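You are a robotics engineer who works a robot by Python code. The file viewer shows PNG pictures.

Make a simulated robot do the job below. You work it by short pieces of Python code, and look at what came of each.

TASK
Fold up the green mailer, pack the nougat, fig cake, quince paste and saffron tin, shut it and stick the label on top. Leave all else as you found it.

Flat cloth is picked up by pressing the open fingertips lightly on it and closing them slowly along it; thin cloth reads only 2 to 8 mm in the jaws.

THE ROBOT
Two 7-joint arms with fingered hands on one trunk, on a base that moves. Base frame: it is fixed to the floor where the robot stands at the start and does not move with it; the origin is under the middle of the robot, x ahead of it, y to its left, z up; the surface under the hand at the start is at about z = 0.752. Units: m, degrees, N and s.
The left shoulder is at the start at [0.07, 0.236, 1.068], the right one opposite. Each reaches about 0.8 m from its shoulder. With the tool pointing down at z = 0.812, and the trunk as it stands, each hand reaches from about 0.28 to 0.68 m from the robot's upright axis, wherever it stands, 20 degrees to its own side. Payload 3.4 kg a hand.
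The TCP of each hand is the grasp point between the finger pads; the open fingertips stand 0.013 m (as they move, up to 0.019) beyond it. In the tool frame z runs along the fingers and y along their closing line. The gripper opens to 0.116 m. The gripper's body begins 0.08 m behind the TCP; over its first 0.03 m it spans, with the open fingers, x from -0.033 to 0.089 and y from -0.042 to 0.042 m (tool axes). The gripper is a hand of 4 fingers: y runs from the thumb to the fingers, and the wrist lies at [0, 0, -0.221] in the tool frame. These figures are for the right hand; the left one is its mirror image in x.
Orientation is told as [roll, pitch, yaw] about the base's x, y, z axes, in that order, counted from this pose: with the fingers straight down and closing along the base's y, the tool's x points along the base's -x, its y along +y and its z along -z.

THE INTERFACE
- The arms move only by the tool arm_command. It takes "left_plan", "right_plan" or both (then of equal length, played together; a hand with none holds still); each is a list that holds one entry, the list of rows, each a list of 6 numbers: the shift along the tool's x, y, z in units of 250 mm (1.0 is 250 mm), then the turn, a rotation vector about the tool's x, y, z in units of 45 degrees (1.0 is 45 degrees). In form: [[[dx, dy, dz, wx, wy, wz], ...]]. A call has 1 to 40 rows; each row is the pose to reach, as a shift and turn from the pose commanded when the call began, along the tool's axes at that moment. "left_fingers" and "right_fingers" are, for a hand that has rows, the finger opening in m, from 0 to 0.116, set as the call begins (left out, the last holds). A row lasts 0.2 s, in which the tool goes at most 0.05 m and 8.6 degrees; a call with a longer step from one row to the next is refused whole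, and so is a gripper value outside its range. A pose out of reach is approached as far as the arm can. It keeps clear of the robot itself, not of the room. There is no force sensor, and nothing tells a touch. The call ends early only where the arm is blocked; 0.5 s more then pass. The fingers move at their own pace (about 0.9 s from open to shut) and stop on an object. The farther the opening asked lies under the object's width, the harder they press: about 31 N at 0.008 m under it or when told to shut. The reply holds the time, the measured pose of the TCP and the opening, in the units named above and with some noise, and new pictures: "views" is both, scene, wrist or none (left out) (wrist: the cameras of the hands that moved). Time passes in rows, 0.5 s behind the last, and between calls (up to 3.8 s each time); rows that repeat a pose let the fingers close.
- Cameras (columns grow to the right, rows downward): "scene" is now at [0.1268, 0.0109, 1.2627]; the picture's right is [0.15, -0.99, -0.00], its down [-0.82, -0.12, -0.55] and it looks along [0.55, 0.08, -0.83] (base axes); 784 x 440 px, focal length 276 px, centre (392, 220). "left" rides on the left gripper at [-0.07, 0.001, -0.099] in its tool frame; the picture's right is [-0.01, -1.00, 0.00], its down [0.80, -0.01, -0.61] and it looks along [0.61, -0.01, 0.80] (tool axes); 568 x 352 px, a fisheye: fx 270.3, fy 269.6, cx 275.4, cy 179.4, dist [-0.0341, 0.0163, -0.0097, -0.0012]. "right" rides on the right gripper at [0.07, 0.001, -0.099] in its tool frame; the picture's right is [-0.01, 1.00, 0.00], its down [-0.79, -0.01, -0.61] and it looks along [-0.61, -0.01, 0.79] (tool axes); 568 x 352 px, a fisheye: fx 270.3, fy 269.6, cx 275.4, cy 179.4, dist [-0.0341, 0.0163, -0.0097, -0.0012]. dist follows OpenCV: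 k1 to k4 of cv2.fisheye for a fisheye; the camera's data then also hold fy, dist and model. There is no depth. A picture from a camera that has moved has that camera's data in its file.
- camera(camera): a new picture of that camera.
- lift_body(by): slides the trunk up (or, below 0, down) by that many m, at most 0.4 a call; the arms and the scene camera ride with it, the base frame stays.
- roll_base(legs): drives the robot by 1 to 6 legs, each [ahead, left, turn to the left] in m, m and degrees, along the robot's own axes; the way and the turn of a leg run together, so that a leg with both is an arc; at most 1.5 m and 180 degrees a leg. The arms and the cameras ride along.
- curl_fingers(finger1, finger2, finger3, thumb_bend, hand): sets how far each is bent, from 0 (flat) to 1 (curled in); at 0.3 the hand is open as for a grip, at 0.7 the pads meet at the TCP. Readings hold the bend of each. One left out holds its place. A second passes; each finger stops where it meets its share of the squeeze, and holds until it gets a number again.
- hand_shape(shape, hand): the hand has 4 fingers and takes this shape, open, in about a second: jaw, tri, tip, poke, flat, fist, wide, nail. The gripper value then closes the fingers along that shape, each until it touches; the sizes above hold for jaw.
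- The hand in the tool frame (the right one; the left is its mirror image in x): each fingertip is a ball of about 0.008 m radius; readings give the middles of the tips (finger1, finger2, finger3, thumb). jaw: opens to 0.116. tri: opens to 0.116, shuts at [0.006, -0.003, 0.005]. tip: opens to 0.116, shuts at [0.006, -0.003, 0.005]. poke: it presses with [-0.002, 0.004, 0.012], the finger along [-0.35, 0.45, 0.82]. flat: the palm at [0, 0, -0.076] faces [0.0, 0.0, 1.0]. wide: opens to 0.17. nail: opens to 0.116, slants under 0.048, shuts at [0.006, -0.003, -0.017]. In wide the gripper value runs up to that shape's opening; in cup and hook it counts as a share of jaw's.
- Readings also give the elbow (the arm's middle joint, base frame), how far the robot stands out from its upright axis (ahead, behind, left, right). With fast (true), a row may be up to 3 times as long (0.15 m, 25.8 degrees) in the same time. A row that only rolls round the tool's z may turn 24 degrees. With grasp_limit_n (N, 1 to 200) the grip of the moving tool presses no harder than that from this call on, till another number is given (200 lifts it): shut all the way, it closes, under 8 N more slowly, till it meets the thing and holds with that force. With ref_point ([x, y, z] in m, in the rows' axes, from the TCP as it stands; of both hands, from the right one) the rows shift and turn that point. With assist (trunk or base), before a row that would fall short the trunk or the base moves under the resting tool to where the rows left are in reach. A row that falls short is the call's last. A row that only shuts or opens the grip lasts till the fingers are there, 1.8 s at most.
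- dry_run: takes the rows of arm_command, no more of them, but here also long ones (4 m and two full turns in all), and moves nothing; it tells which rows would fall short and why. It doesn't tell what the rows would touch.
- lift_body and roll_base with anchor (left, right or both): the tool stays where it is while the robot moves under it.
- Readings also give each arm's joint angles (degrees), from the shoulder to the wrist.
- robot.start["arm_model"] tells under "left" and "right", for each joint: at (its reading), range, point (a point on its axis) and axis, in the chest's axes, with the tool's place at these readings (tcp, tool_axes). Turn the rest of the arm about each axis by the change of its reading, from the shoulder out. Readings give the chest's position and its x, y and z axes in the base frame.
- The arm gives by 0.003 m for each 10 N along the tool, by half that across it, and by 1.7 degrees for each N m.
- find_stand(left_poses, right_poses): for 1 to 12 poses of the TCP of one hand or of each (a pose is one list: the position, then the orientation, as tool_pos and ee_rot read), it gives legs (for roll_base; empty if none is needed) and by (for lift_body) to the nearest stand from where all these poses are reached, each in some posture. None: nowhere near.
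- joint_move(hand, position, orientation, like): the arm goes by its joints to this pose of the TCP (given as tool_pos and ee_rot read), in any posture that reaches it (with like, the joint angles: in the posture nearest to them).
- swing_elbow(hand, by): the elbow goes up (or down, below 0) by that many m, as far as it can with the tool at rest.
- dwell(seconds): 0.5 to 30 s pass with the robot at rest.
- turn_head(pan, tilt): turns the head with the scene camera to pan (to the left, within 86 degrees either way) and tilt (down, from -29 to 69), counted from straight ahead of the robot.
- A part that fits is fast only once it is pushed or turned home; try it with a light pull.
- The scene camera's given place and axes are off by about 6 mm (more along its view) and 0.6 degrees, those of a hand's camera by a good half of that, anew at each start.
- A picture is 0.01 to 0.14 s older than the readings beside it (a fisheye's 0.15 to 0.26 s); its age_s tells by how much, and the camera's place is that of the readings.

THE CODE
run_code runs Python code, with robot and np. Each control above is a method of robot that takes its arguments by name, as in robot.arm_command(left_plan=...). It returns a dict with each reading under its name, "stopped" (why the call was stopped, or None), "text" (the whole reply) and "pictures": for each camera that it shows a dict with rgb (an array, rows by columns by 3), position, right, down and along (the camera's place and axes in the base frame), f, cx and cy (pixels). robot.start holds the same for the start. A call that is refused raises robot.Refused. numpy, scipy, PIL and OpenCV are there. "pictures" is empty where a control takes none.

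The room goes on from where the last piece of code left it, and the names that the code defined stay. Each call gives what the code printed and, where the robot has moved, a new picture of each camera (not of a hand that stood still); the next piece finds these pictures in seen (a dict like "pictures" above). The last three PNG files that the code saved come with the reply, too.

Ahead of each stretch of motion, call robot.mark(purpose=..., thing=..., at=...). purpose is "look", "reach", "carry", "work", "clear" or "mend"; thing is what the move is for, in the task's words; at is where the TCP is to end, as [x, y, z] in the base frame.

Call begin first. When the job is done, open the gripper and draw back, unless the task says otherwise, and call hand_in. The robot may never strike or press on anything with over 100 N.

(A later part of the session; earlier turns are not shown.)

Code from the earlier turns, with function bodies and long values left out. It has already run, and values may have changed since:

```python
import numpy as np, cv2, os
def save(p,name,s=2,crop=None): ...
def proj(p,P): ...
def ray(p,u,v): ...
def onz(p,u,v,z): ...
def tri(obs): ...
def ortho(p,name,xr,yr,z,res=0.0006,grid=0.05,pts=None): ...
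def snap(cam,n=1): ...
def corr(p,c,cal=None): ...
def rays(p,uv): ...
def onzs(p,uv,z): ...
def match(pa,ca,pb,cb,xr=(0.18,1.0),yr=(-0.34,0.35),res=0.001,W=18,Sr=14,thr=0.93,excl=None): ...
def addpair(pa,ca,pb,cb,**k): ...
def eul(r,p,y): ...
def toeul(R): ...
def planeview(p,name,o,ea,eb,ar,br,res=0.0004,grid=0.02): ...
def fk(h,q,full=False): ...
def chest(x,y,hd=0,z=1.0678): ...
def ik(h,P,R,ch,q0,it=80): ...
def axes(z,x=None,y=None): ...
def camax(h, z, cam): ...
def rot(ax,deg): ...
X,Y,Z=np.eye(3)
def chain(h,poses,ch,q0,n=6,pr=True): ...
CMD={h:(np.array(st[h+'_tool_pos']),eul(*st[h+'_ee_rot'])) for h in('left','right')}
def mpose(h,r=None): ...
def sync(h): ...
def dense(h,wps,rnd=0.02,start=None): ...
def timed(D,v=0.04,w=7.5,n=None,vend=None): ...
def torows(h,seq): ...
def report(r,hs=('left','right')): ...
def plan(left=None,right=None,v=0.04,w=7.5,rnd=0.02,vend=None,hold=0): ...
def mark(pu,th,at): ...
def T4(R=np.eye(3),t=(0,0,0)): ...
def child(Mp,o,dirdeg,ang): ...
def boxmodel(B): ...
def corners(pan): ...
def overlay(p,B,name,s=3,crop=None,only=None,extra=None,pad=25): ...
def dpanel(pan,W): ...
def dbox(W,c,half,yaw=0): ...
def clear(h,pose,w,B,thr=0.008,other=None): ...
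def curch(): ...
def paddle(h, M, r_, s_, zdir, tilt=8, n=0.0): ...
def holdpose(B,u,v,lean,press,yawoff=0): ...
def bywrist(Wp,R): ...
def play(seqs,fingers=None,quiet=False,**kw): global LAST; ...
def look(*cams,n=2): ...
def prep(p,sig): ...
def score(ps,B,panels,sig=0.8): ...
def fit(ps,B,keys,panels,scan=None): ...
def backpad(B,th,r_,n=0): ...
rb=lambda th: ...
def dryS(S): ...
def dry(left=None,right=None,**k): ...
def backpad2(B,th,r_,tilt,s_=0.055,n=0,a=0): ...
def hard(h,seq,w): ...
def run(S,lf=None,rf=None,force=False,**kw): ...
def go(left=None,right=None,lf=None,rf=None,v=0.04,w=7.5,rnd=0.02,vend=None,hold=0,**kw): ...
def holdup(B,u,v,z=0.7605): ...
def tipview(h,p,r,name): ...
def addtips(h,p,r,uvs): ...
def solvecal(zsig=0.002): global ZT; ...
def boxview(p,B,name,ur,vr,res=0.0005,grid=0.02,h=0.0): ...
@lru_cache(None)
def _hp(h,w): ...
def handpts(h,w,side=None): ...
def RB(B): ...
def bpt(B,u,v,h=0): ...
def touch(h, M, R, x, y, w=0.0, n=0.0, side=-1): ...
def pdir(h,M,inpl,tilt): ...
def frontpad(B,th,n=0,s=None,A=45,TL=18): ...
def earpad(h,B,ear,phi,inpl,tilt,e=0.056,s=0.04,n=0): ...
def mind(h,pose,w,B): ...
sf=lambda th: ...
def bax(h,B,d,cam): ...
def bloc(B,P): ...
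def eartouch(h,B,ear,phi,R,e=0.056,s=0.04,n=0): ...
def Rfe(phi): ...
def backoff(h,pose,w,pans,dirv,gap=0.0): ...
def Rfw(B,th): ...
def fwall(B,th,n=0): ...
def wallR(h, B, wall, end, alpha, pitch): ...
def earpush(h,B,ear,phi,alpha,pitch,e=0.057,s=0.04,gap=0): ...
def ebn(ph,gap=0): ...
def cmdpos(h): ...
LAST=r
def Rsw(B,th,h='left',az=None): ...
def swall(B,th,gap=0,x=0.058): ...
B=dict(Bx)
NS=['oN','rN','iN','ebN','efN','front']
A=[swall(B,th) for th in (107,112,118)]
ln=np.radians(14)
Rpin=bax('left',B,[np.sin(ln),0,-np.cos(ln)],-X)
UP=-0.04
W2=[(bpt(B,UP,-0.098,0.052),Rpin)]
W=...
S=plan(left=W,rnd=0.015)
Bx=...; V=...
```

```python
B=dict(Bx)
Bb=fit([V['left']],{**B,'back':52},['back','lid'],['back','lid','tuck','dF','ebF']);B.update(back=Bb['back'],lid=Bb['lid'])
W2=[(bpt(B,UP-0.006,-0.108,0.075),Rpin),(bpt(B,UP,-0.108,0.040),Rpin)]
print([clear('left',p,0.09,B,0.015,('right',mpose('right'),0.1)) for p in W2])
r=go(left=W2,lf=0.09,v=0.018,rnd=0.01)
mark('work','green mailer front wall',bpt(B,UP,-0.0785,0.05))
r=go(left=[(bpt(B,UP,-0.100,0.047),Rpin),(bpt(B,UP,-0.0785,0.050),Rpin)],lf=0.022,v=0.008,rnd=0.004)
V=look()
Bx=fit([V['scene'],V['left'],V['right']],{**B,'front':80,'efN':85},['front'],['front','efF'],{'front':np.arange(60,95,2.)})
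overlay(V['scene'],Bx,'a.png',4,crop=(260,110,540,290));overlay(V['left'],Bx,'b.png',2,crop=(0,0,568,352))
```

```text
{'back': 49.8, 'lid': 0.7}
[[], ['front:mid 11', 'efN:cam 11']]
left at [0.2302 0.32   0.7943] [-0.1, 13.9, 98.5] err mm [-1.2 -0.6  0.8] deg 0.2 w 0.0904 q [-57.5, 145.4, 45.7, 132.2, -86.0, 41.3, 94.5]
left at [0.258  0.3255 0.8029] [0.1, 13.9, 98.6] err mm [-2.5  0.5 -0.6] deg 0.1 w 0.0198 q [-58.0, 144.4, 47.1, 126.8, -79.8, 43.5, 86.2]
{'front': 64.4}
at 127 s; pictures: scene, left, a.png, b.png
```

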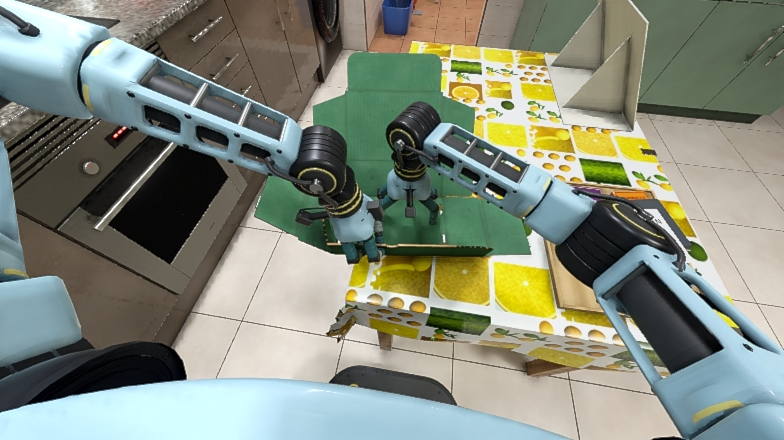

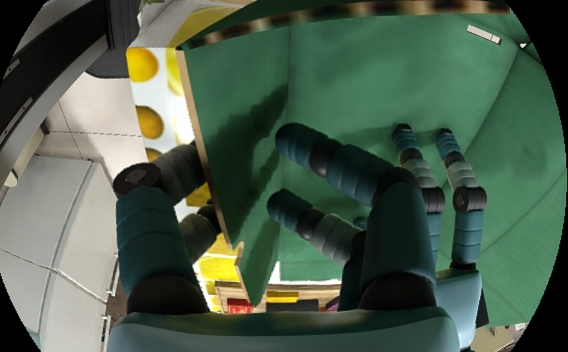

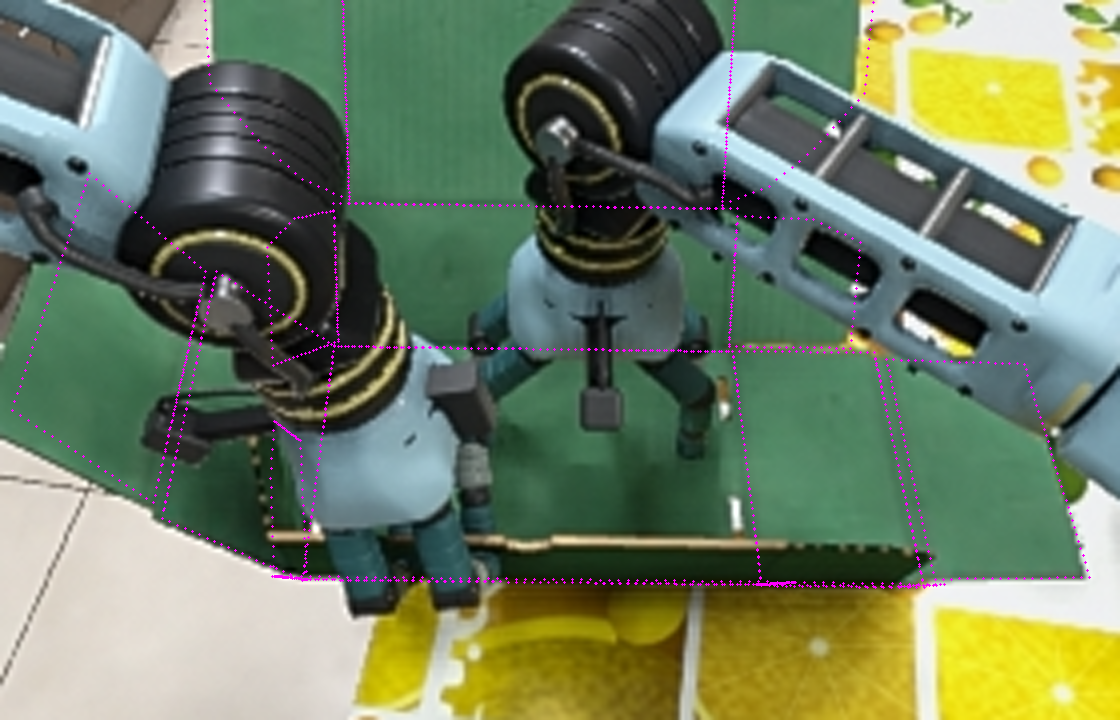

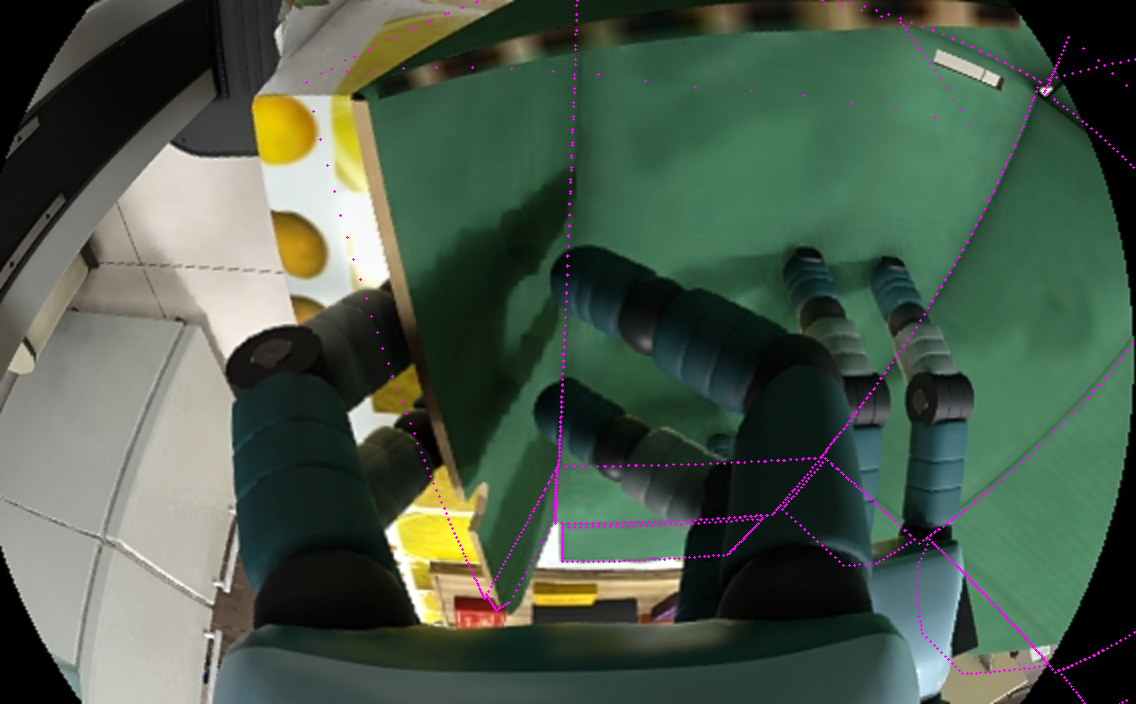

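```python
Bx=fit([V['scene'],V['left']],{**B,'front':73,'oN':43},['front','oN','efN'],['front','efF','oN','iN','efN'])
r=go(left=[(bpt(B,UP,-0.0760,0.050),Rpin)],lf=0.0,rnd=0,hold=2)
print(r['left_fingertips'])
V=look()
Bx=fit([V['scene'],V['left']],{**Bx,'front':88,'oN':38},['front','oN','efN','iN'],['front','efF','oN','iN','efN'],{'oN':(np.arange(20,50,2.),['oN','iN'])})
overlay(V['scene'],Bx,'a.png',4,crop=(230,110,540,290));overlay(V['left'],Bx,'b.png',2,crop=(0,0,568,352))
```

```text
{'front': 71.1, 'oN': 41.1, 'efN': 76.7}
left at [0.2608 0.3263 0.8025] [0.1, 14.0, 98.5] err mm [-2.2  0.9 -1. ] deg 0.2 w 0.0129 q [-58.2, 144.2, 47.1, 126.4, -79.6, 43.5, 85.6]
[[-0.019, 0.0078, 0.0006], [0.0186, 0.0098, 0.0014], [0.0192, -0.0024, 0.0002], [-0.0173, -0.0037, 0.0]]
{'front': 82.6, 'oN': 42.6, 'efN': 79.7, 'iN': 1.3}
at 128 s; pictures: scene, left, a.png, b.png
```

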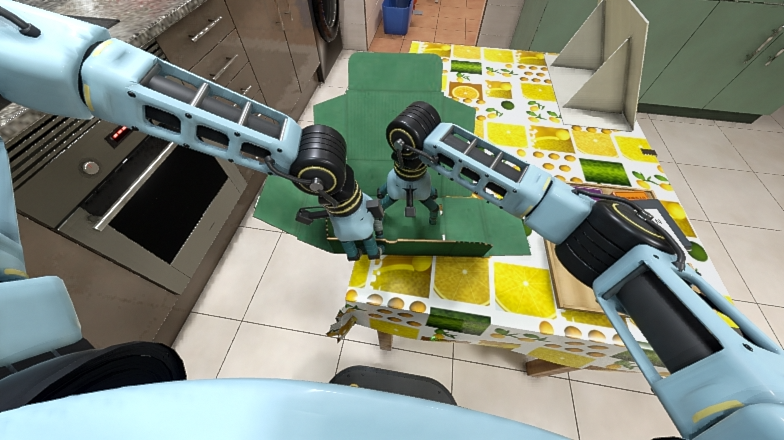

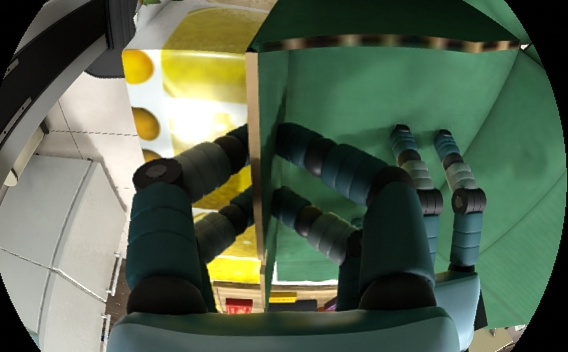

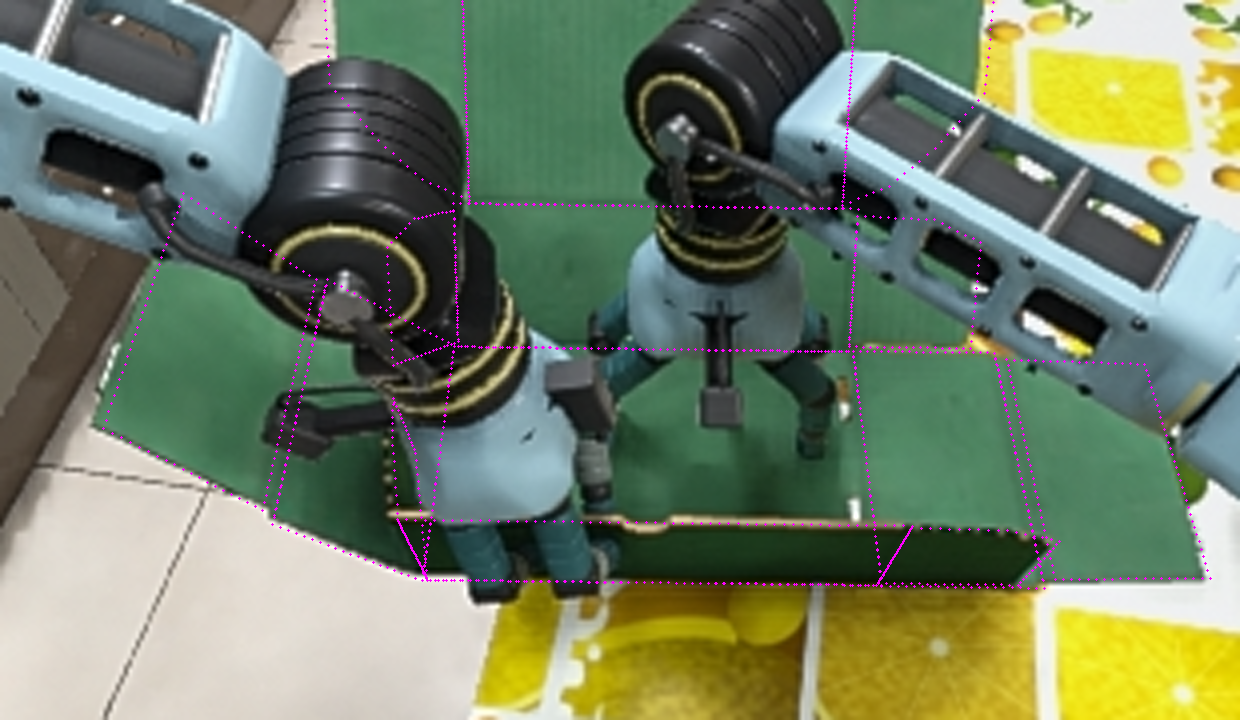

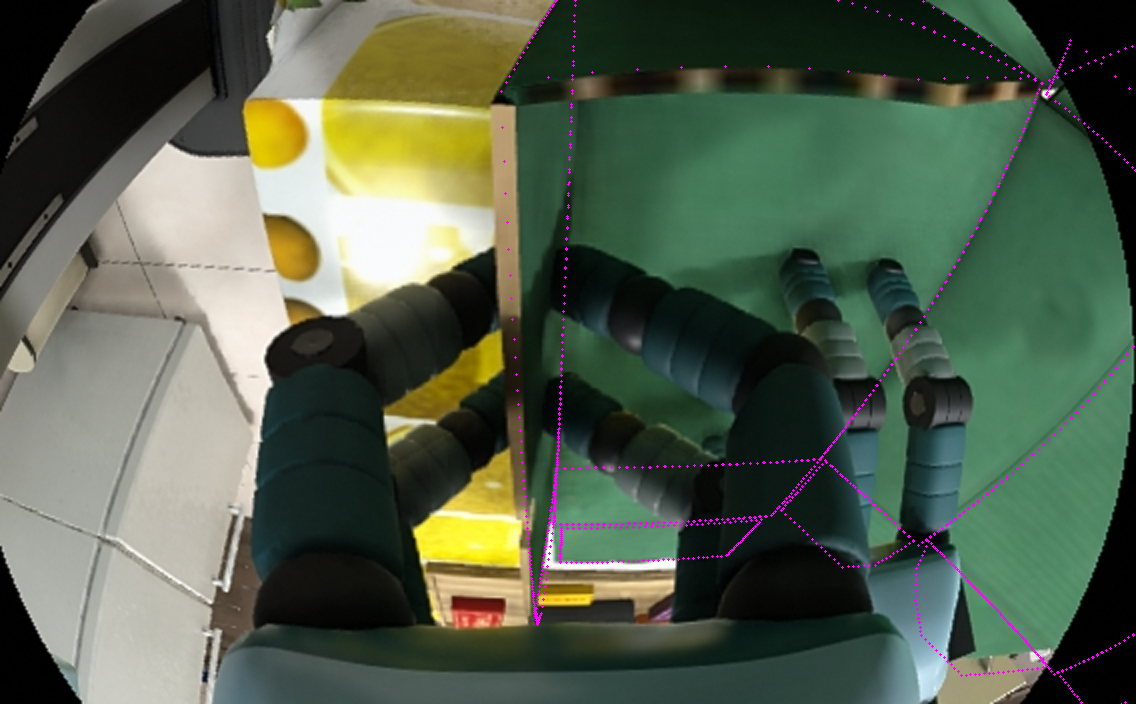

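```python
B.update(front=89,efN=85,oN=42,rN=5,iN=3,back=51,lid=-1)
PL,RL=CMD['left'];PL=PL+RB(B)@[0,0.0048,0]
piv=bpt(B,UP,-0.0785,0);Rz=rot(Z,-12);sh=np.array([0,-0.006,0])
c=piv+sh+Rz@(bpt(B,0,0,0)-piv);B2={**B,'x':c[0],'y':c[1],'yaw':B['yaw']-12}
L2=(piv+sh+Rz@(PL-piv),Rz@RL);print(B2['x'],B2['y'],corners(boxmodel(B2)['iF']).round(3))
def fingertouch(h,pan,R,w,sx,sy,e,s,gap=0):
    M,poly=pan;t=R@np.array([sx*0.019,sy*(w/2+0.008),0.005])
    P=M[:3,:3]@[e,np.sign(poly[2][1])*s,-0.0099]+M[:3,3]-t
    return backoff(h,(P,R),w,[pan],-M[:3,2],gap)
def Rout(B,lean,yw=0,vv=0):
    l=np.radians(lean);return RB(B)@rot(Z,yw)@camax('right',[-np.sin(l),vv,-np.cos(l)],X)
print(RB(B2).T@Rout(B2,20))
def efF(B,ph,gap=0): return fingertouch('right',boxmodel({**B,'efF':ph})['efF'],Rout(B,np.interp(ph,[0,130],[15,28]),np.interp(ph,[0,130],[-10,15])),0.035,-1,-1,0.056,0.046,gap)
def ebF(B,ph,gap=0): return fingertouch('right',boxmodel({**B,'ebF':ph})['ebF'],Rout(B,np.interp(ph,[0,130],[36,36]),np.interp(ph,[0,130],[5,-15]),np.interp(ph,[0,130],[-0.1,0.0])),0.035,-1,1,np.interp(ph,[0,40],[0.059,0.056]),np.interp(ph,[0,60,130],[0.056,0.044,0.038]),gap)
for ph in range(0,140,15): print(ph,clear('right',efF(B2,ph),0.035,{**B2,'efF':ph},0.012,('left',L2,0.002)))
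for ph in range(0,150,15): print(ph,clear('right',ebF(B2,ph),0.035,{**B2,'efF':70,'ebF':ph},0.012,('left',L2,0.002)))
```

```text
0.3365392431000364 0.2744235785246936 [[ 0.252  0.071  0.754]
 [ 0.25  -0.01   0.754]
 [ 0.389 -0.019  0.754]
 [ 0.396  0.062  0.754]]
[[ 9.39692621e-01  9.16047562e-19 -3.42020143e-01]
 [-1.47539130e-19 -1.00000000e+00 -1.76301144e-18]
 [-3.42020143e-01  0.00000000e+00 -9.39692621e-01]]
0 ['efF:mid 0']
15 ['efF:mid -0']
30 ['efF:mid -0']
45 ['efF:mid 0']
60 ['efF:mid 0']
75 ['efF:tip -0']
90 ['front:tip 9', 'efF:tip 0']
105 ['front:tip 3', 'efF:tip -0']
120 ['front:tip 4', 'efF:tip -0']
135 ['front:tip -8', 'efF:tip 0']
0 ['table:tip -13', 'ebF:mid -0']
15 ['table:tip 0', 'ebF:mid -0']
30 ['ebF:mid -0']
45 ['ebF:mid -0']
60 ['ebF:mid -0']
75 ['ebF:tip -0', 'dF:prox 12']
90 ['ebF:tip 0']
105 ['back:tip 10', 'ebF:tip -0']
120 ['back:tip 11', 'ebF:tip 0']
135 ['ebF:tip 0']
at 128 s; pictures: none, as the robot has not moved
```

```python
Rz=rot(Z,-10);sh=np.array([0,0.0,0])
c=piv+sh+Rz@(bpt(B,0,0,0)-piv);B2={**B,'x':c[0],'y':c[1],'yaw':B['yaw']-10}
L2=(piv+sh+Rz@(PL-piv),Rz@RL);print(B2['x'],B2['y'],corners(boxmodel(B2)['iF']).round(3))
def efF(B,ph,gap=0): return fingertouch('right',boxmodel({**B,'efF':ph})['efF'],Rout(B,np.interp(ph,[0,130],[15,28]),np.interp(ph,[0,130],[-5,15])),0.035,-1,1,0.056,0.046,gap)
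def ebF(B,ph,gap=0): return fingertouch('right',boxmodel({**B,'ebF':ph})['ebF'],Rout(B,np.interp(ph,[0,130],[36,36]),np.interp(ph,[0,130],[5,-15]),np.interp(ph,[0,130],[-0.1,0.0])),0.035,-1,-1,np.interp(ph,[0,40],[0.059,0.056]),np.interp(ph,[0,60,130],[0.058,0.044,0.038]),gap)
for ph in range(0,140,15): print(ph,clear('right',efF(B2,ph),0.035,{**B2,'efF':ph},0.012,('left',L2,0.002)))
for ph in range(0,150,15): print(ph,bloc(B2,ebF(B2,ph)[0]).round(3),clear('right',ebF(B2,ph),0.035,{**B2,'efF':70,'ebF':ph},0.012,('left',L2,0.002)))
PR,RR=CMD['right']
Pf,Rf=efF(B2,0,0.008)
RW=[(PR+[0,0,0.05],RR),(bpt(B,0.07,0.0,0.125),rot(Z,15)@RR),(bpt(B2,0.17,-0.06,0.135),Rf),(Pf+[0,0,0.05],Rf),(Pf,Rf)]
S=plan(right=RW,rnd=0.015)
print([(i,c) for i,p in enumerate(S['right']) for c in [clear('right',p,0.10 if i<4 else 0.035,B if i<5 else B2,0.012,('left',L2,0.002))] if c and i>1])
dry(right=RW+[efF(B2,ph) for ph in range(0,135,12)]+[(ebF(B2,0)[0]+[0,-0.04,0.05],ebF(B2,0)[1])]+[ebF(B2,ph) for ph in range(0,145,12)])
```

```text
0.33804797497277206 0.2831032863591861 [[ 0.261  0.076  0.754]
 [ 0.261 -0.005  0.754]
 [ 0.401 -0.008  0.754]
 [ 0.405  0.073  0.754]]
0 ['efF:tip 0']
15 ['efF:tip 0']
30 ['efF:tip 0']
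45 ['efF:tip -0']
60 ['efF:tip 0']
75 ['efF:tip 0']
90 ['efF:tip 0']
105 ['efF:tip 0']
120 ['efF:tip 0']
135 ['efF:tip -0']
0 [0.195 0.096 0.035] ['table:tip 10', 'ebF:mid -0']
15 [0.194 0.082 0.041] ['ebF:tip -0']
30 [0.188 0.067 0.047] ['ebF:tip -0']
45 [0.18  0.055 0.052] ['ebF:tip 0']
60 [0.169 0.043 0.056] ['ebF:tip 0']
75 [0.155 0.036 0.06 ] ['efF:mid 11', 'ebF:tip 0']
90 [0.14  0.031 0.061] ['efF:tip 5', 'ebF:tip 0']
105 [0.124 0.029 0.06 ] ['efF:mid -10', 'ebF:tip 0']
120 [0.108 0.03  0.057] ['efF:prox -8', 'ebF:tip 0']
135 [0.094 0.035 0.052] ['efF:prox 3', 'ebF:tip -0']
[(2, ['hand:tip 9']), (13, ['efF:tip 12']), (14, ['efF:tip 8']), (15, ['efF:tip 8'])]
28 rows: every row is in reach
at 128 s; pictures: scene
```

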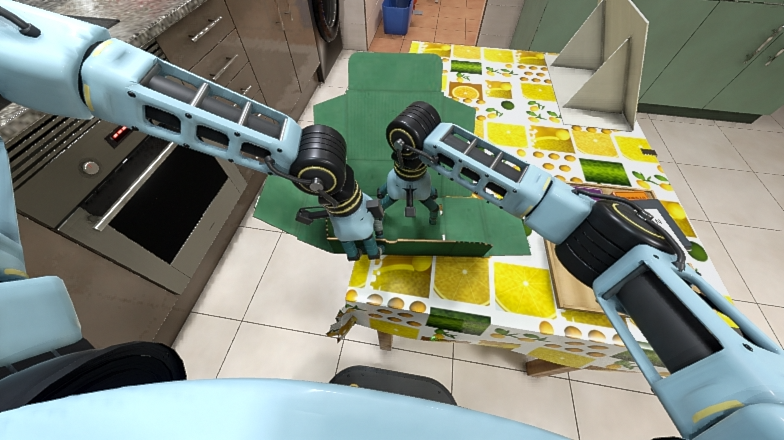

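```python
L0=CMD['left'];S={'left':[(L0[0]+(PL-L0[0])*min(1,(i+1)/2),RL) for i in range(5)],'right':[(PR+[0,0,z],RR) for z in(0,0,0.008,0.025,0.05)]}
mark('reach','green mailer front right ear',Pf)
r=run(S,force=True)
LW=[(piv+rot(Z,a)@(PL-piv),rot(Z,a)@RL) for a in(-5,-10)]
S=plan(right=RW[1:-1],rnd=0.015);N=len(S['right'])
S['left']=timed(dense('left',LW,0),n=N)
r=run(S,rf=0.035)
V=look()
B=fit([V['scene'],V['right']],B2,['x','y','yaw','front'],['oF','iF','base','front','efF'])
B=fit([V['scene'],V['right']],B,['back','lid'],['back','ebF','dF','lid','tuck'],{'back':np.arange(40,62,2.)})
overlay(V['scene'],B,'a.png',3);overlay(V['right'],B,'b.png',2,crop=(0,0,568,352))
```

```text
left at [0.2649 0.3252 0.8031] [-0.3, 13.9, 98.3] err mm [-2.9 -0.9 -0.4] deg 0.4 w 0.0133 q [-58.0, 144.4, 47.2, 126.0, -79.4, 43.7, 85.1]
right at [0.3696 0.2702 0.8097] [0.1, -0.1, 8.8] err mm [-0.4  0.7  0.3] deg 0.1 w 0.1015 q [69.4, 6.9, -70.7, 79.5, -113.8, 101.5, 148.3]
right at [0.262  0.0927 0.8483] [0.0, -15.2, 83.7] err mm [ 0.4  1.1 -0.8] deg 0.2 w 0.0352 q [66.0, 64.2, -66.3, 131.6, -91.7, 83.7, 71.5]
left at [0.2665 0.3246 0.8029] [-0.1, 13.7, 88.8] err mm [-1.3 -0.2 -0.6] deg 0.4 w 0.0127 q [-60.3, 144.0, 49.0, 123.2, -75.3, 45.9, 71.2]
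{'x': 0.3398, 'y': 0.29, 'yaw': -89.9, 'front': 82.3}
{'back': 45.5, 'lid': -2.6}
at 134 s; pictures: scene, right, left, a.png, b.png
```

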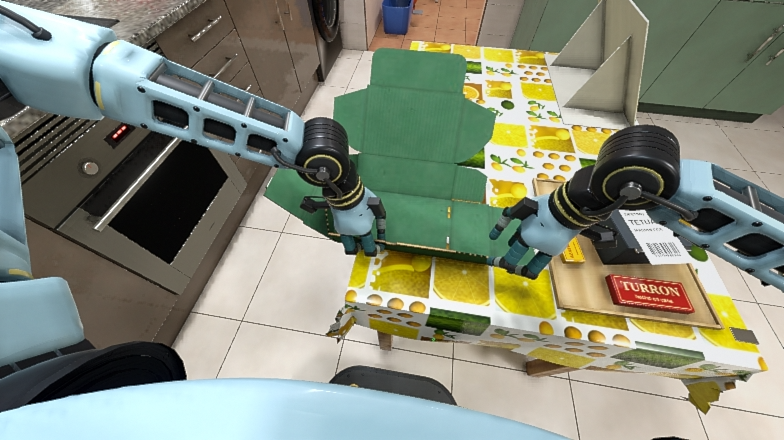

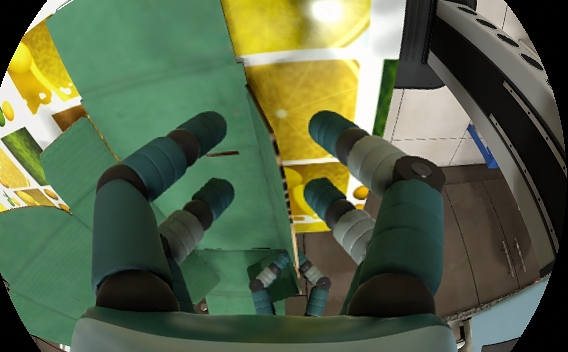

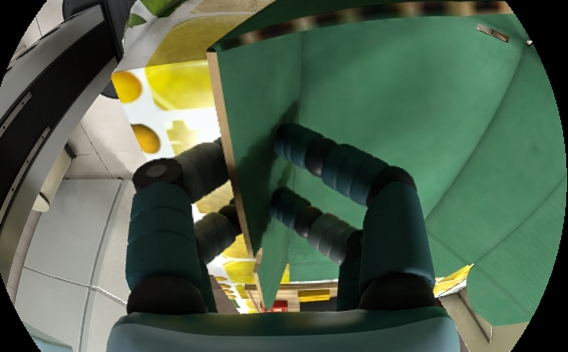

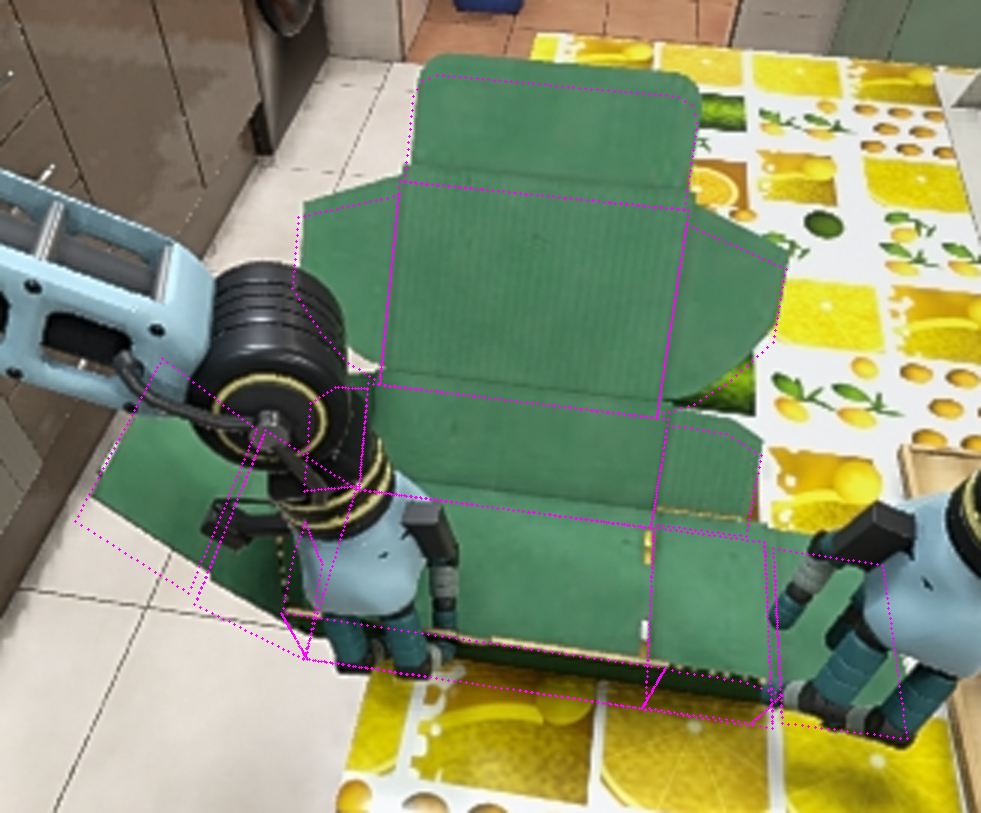

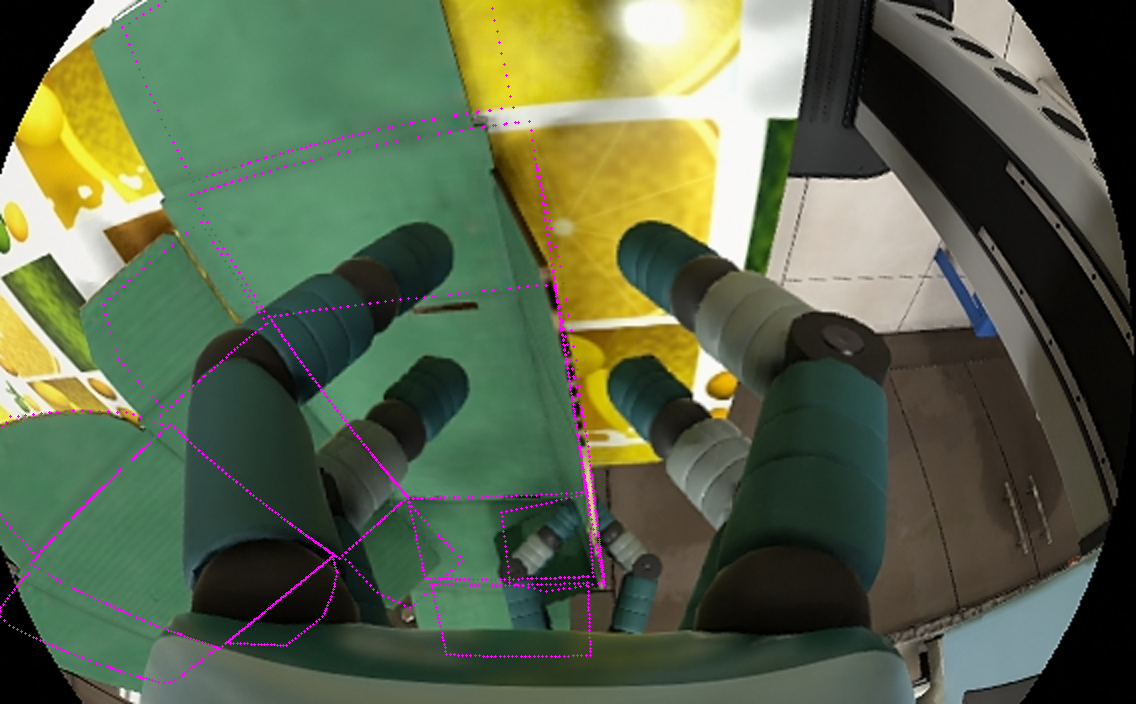

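```python
Bi={**B,'x':0.351,'y':0.288,'yaw':-90.5,'front':75,'back':50}
Bi=fit([V['scene'],V['right'],V['left']],Bi,['x','y','yaw'],['oF','iF','base'],{'x':np.arange(0.344,0.36,0.001)})
Bi=fit([V['scene'],V['right'],V['left']],Bi,['front','back','lid'],['front','efF','back','ebF','dF','lid','tuck'])
overlay(V['scene'],Bi,'a.png',3);overlay(V['right'],Bi,'b.png',2,crop=(0,0,568,352));overlay(V['left'],Bi,'c.png',2,crop=(0,0,568,352))
print(bloc(Bi,mpose('left')[0]),LAST['left_fingertips'])
```

```text
{'x': 0.3553, 'y': 0.2889, 'yaw': -90.0}
{'front': 71.6, 'back': 49.3, 'lid': -2.8}
[-0.03580954 -0.08879644  0.0494    ] [[-0.019, 0.0078, 0.0006], [0.0186, 0.0098, 0.0014], [0.019, -0.002, -0.0014], [-0.0189, -0.0055, -0.0001]]
at 134 s; pictures: a.png, b.png, c.png
```

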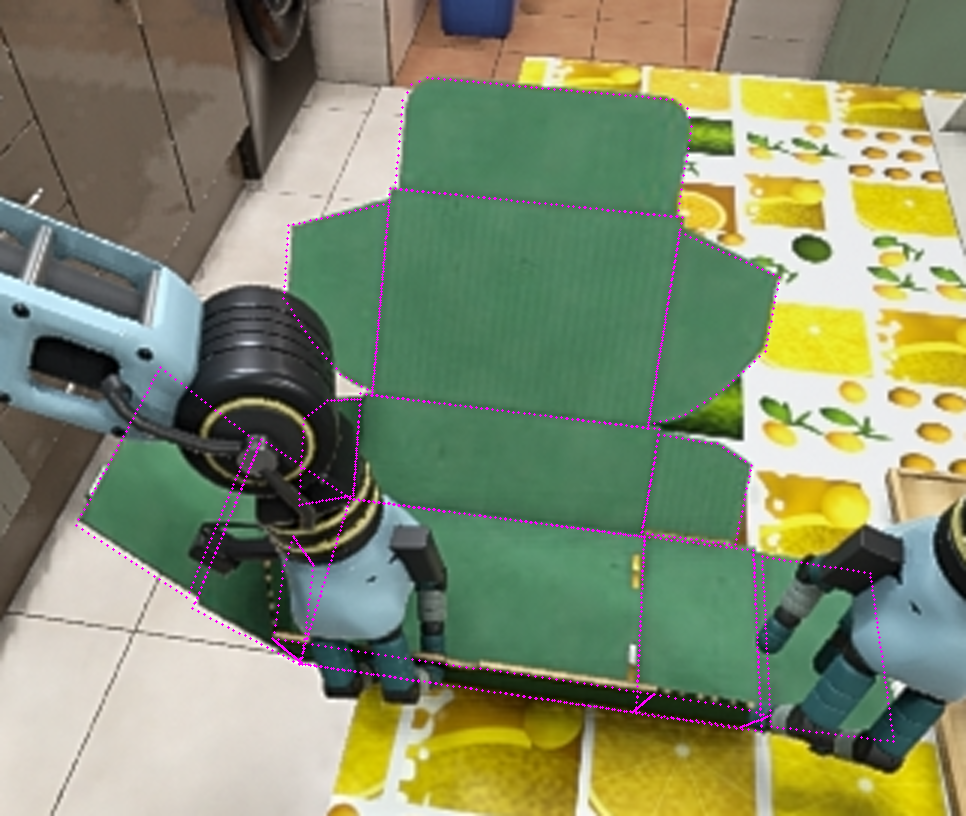

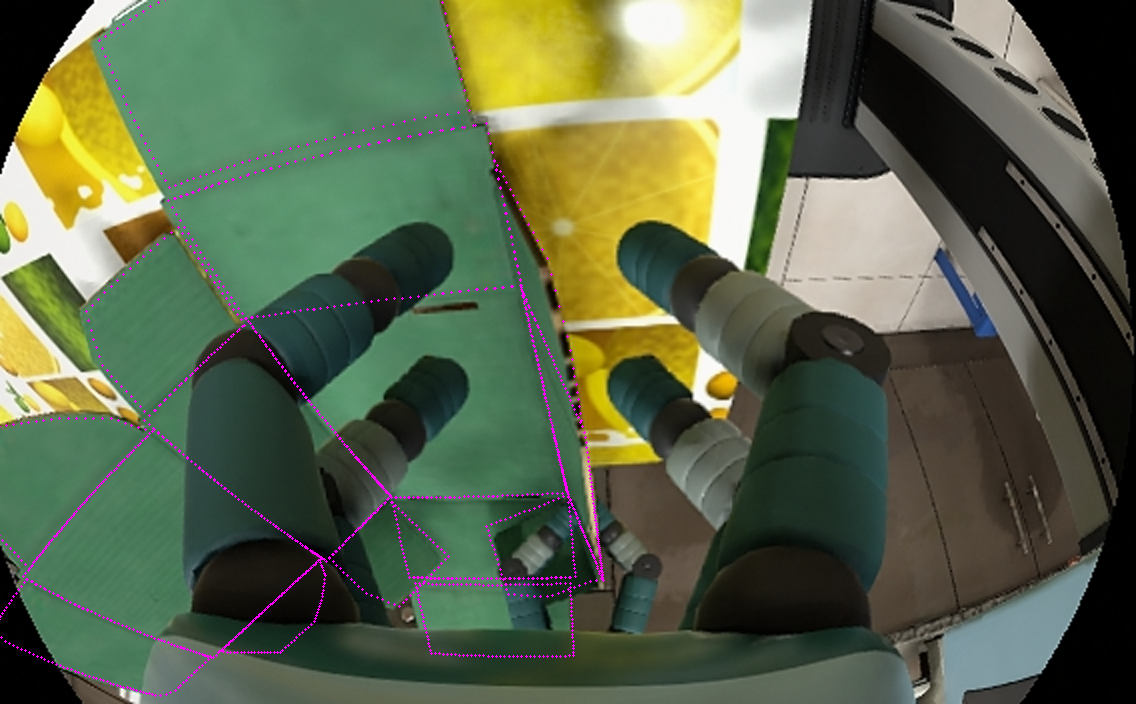

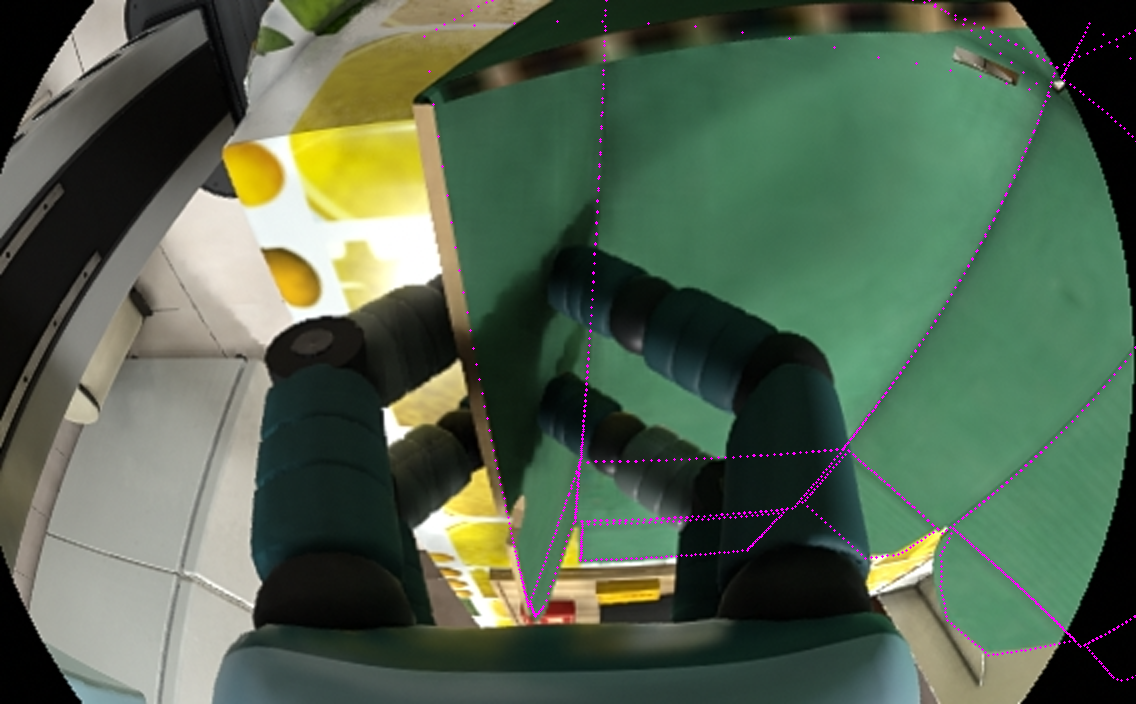

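```python
B=dict(Bi)
PL,RL=CMD['left'];hinge=bpt(B,0,-0.0775,0);ax=RB(B)@X
LW=[(hinge+rot(ax,-a)@(PL-hinge)+[0,0,-0.003*a/17],rot(ax,-a*1.3)@RL) for a in(6,12,17)]
print(bloc(B,LW[-1][0]),clear('left',LW[-1],0.002,{**B,'front':89,'efN':85},0.02))
mark('work','green mailer front wall',LW[-1][0])
r=go(left=LW,v=0.01,w=5,rnd=0.003)
V=look()
Bi=fit([V['scene'],V['right'],V['left']],{**B,'front':87},['x','y','yaw'],['oF','iF','base'])
Bi=fit([V['scene'],V['right'],V['left']],Bi,['front','back','lid'],['front','efF','back','ebF','dF','lid','tuck'],{'front':(np.arange(72,94,1.),['front','efF'])})
overlay(V['scene'],Bi,'a.png',3);overlay(V['right'],Bi,'b.png',2,crop=(0,0,568,352));overlay(V['left'],Bi,'c.png',2,crop=(0,0,568,352))
```

```text
[-0.03601393 -0.07241097  0.04772871] ['front:tip -6']
Traceback (most recent call last):
  File "code71", line 7, in <module>
    r=go(left=LW,v=0.01,w=5,rnd=0.003)
  File "code27", line 25, in go
    return run(plan(left,right,v,w,rnd,vend,hold),lf,rf,**kw)
  File "code27", line 18, in run
    if not ok: raise RuntimeError('not moved: '+t)
               ^^^^^^^^^^^^^^^^^^^^^^^^^^^^^^^^^^^
RuntimeError: not moved: 6 rows: left hand would fall short: row 4, 5, 6 (row 4: joint 1, 2 at its end (1 is at the shoulder); short by 0.003 m and 3.0 degrees; another posture of the arm reaches the last pose; with assist the robot looks for a place from which the rows are in reach)
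at 134 s; pictures: scene
```

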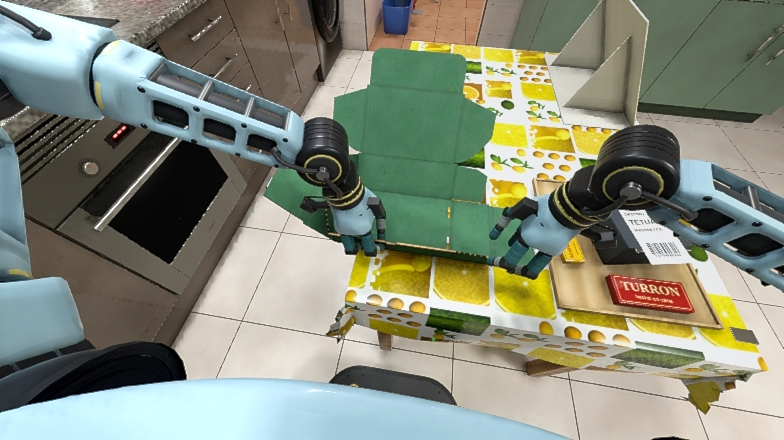

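```python
Pf,Rf=efF(B,0,0.008)
def efF(B,ph,gap=0): return fingertouch('right',boxmodel({**B,'efF':ph})['efF'],Rout(B,np.interp(ph,[0,130],[18,28]),np.interp(ph,[0,130],[-5,15]),np.interp(ph,[0,130],[0.12,0.05])),0.035,-1,1,0.056,np.interp(ph,[0,130],[0.048,0.042]),gap)
Pf,Rf=efF(B,0,0.006)
phs=list(range(0,135,9))+[137]
E=[efF(B,ph) for ph in phs]
for p,ph in list(zip(E,phs))[::3]: print(ph,clear('right',p,0.035,{**B,'efF':ph},0.01,('left',mpose('left'),0.002)))
S=plan(right=[(Pf,Rf)],v=0.02);print([clear('right',p,0.035,B,0.006) for p in S['right']])
mark('work','green mailer front right ear',E[-1][0])
r=go(right=[(Pf,Rf)]+E,v=0.016,w=6,rnd=0.004)
V=look()
Bi=fit([V['scene'],V['right'],V['left']],B,['x','y','yaw'],['oF','iF','base','lid','dF'])
Bi=fit([V['scene'],V['right'],V['left']],{**Bi,'efF':125},['front','efF'],['front','efF'],{'efF':np.arange(95,135,2.)})
overlay(V['scene'],Bi,'a.png',3);overlay(V['right'],Bi,'b.png',2,crop=(0,0,568,352));overlay(V['left'],Bi,'c.png',2,crop=(0,0,568,352))
```

```text
0 ['efF:tip 0']
27 ['efF:tip -0']
54 ['efF:tip 0']
81 ['efF:tip 0']
108 ['efF:tip 0']
137 ['efF:tip 0']
[[], ['efF:tip 5'], ['efF:tip 4'], ['efF:tip 5'], []]
right at [0.3385 0.1968 0.8042] [-3.7, -27.7, 106.6] err mm [-0.2  1.3 -0.5] deg 0.3 w 0.0348 q [62.7, 40.8, -69.3, 103.3, -91.1, 75.2, 41.1]
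{'x': 0.3563, 'y': 0.2884, 'yaw': -89.3}
{'front': 71.2, 'efF': 138.1}
at 138 s; pictures: scene, right, a.png, b.png, c.png
```

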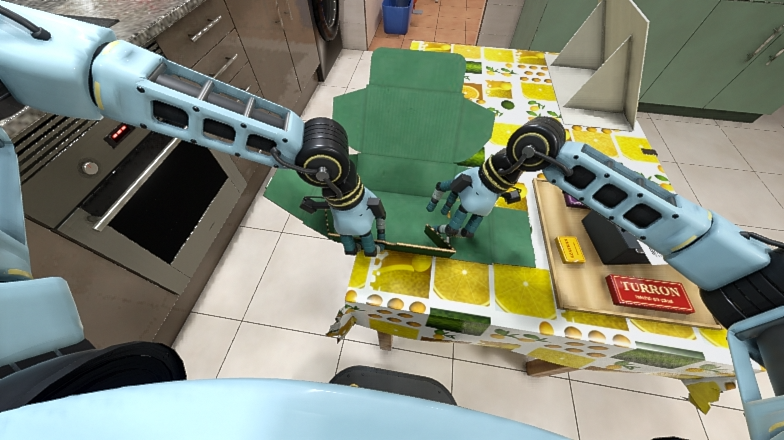

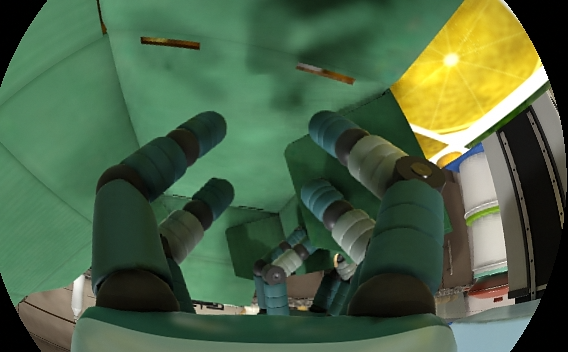

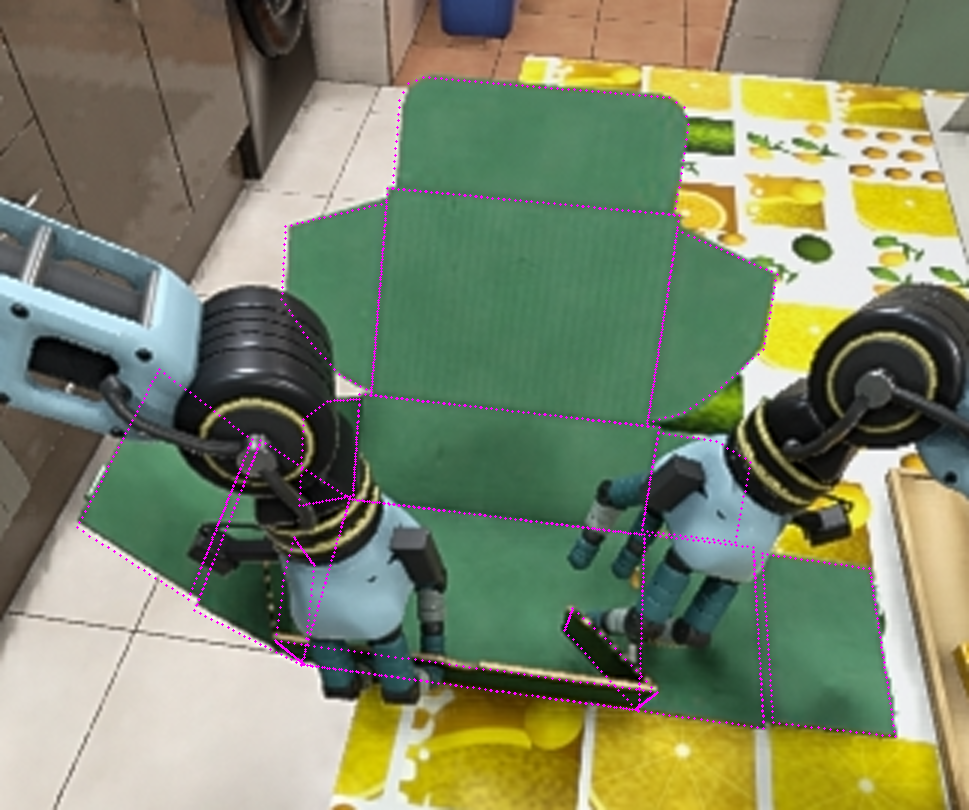

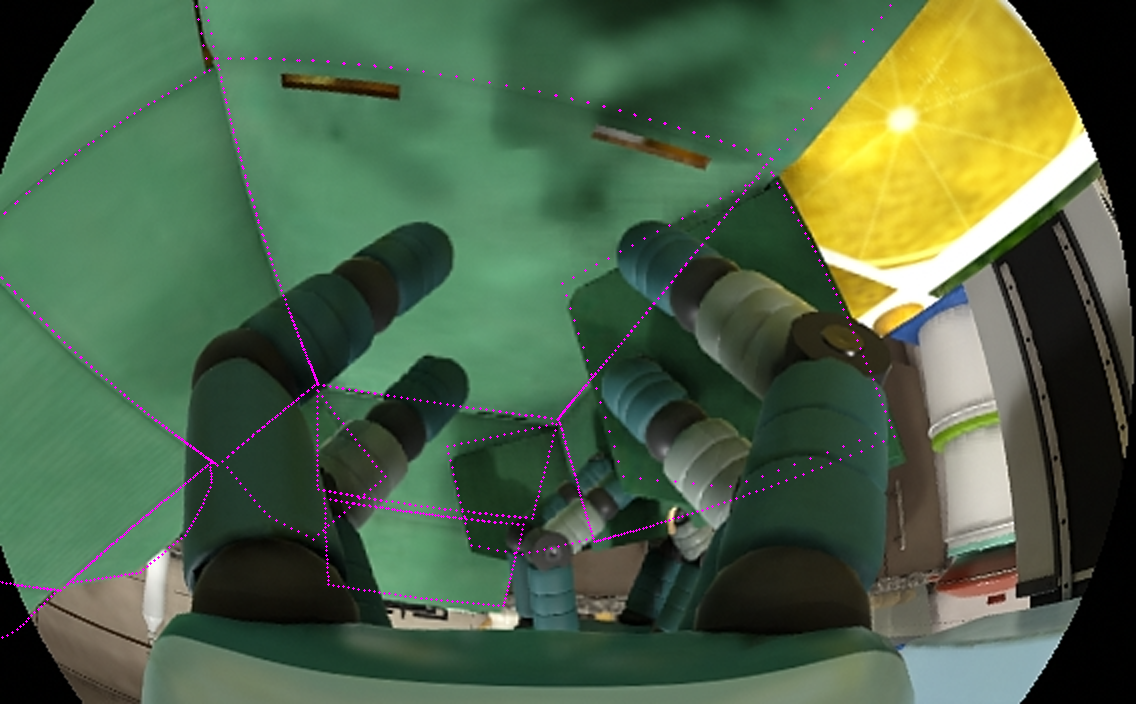

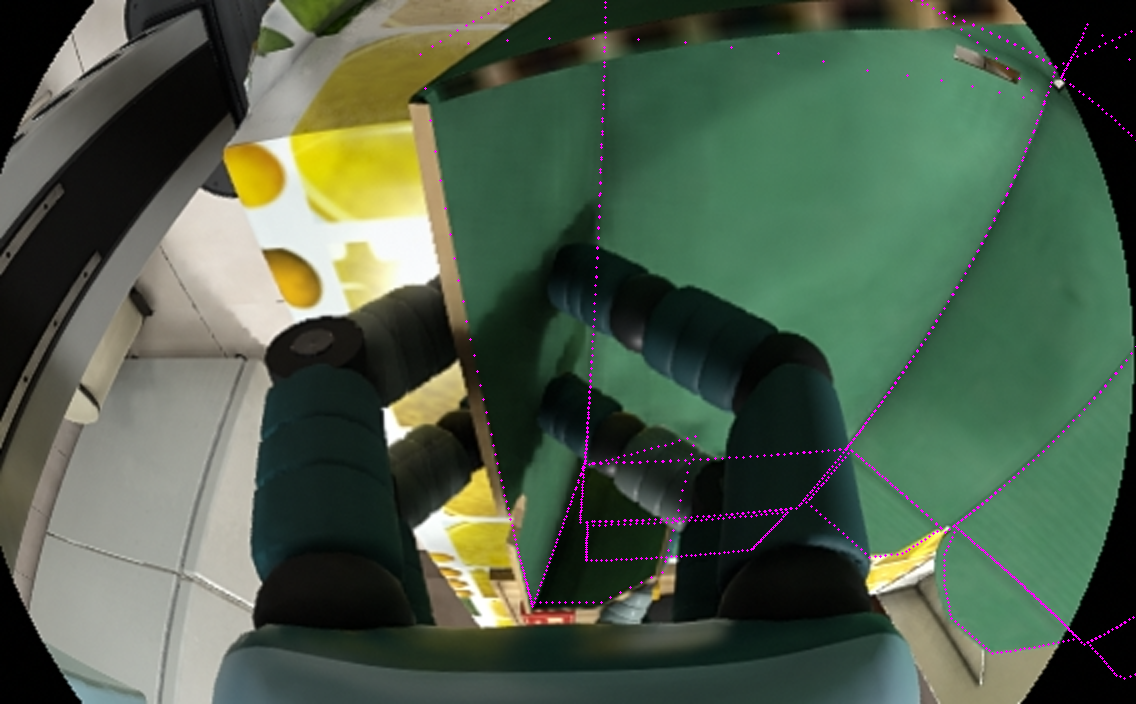

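```python
import inspect
P=look('scene','left','right')
B=dict(Bi)
print(B)
overlay(P['scene'],B,'s.png',2)
overlay(P['right'],B,'r.png',2)
overlay(P['left'],B,'l.png',2)
```

```text
{'x': 0.3562906796287591, 'y': 0.28835449038922245, 'yaw': -89.31724827223569, 'back': 49.31798819083149, 'lid': -2.778974815894255, 'tuck': 0, 'front': 71.20417541118468, 'efN': 85, 'efF': 138.1194701771019, 'ebN': 70.96869583592702, 'oN': 42, 'rN': 5, 'iN': 3}
at 138 s; pictures: s.png, r.png, l.png
```

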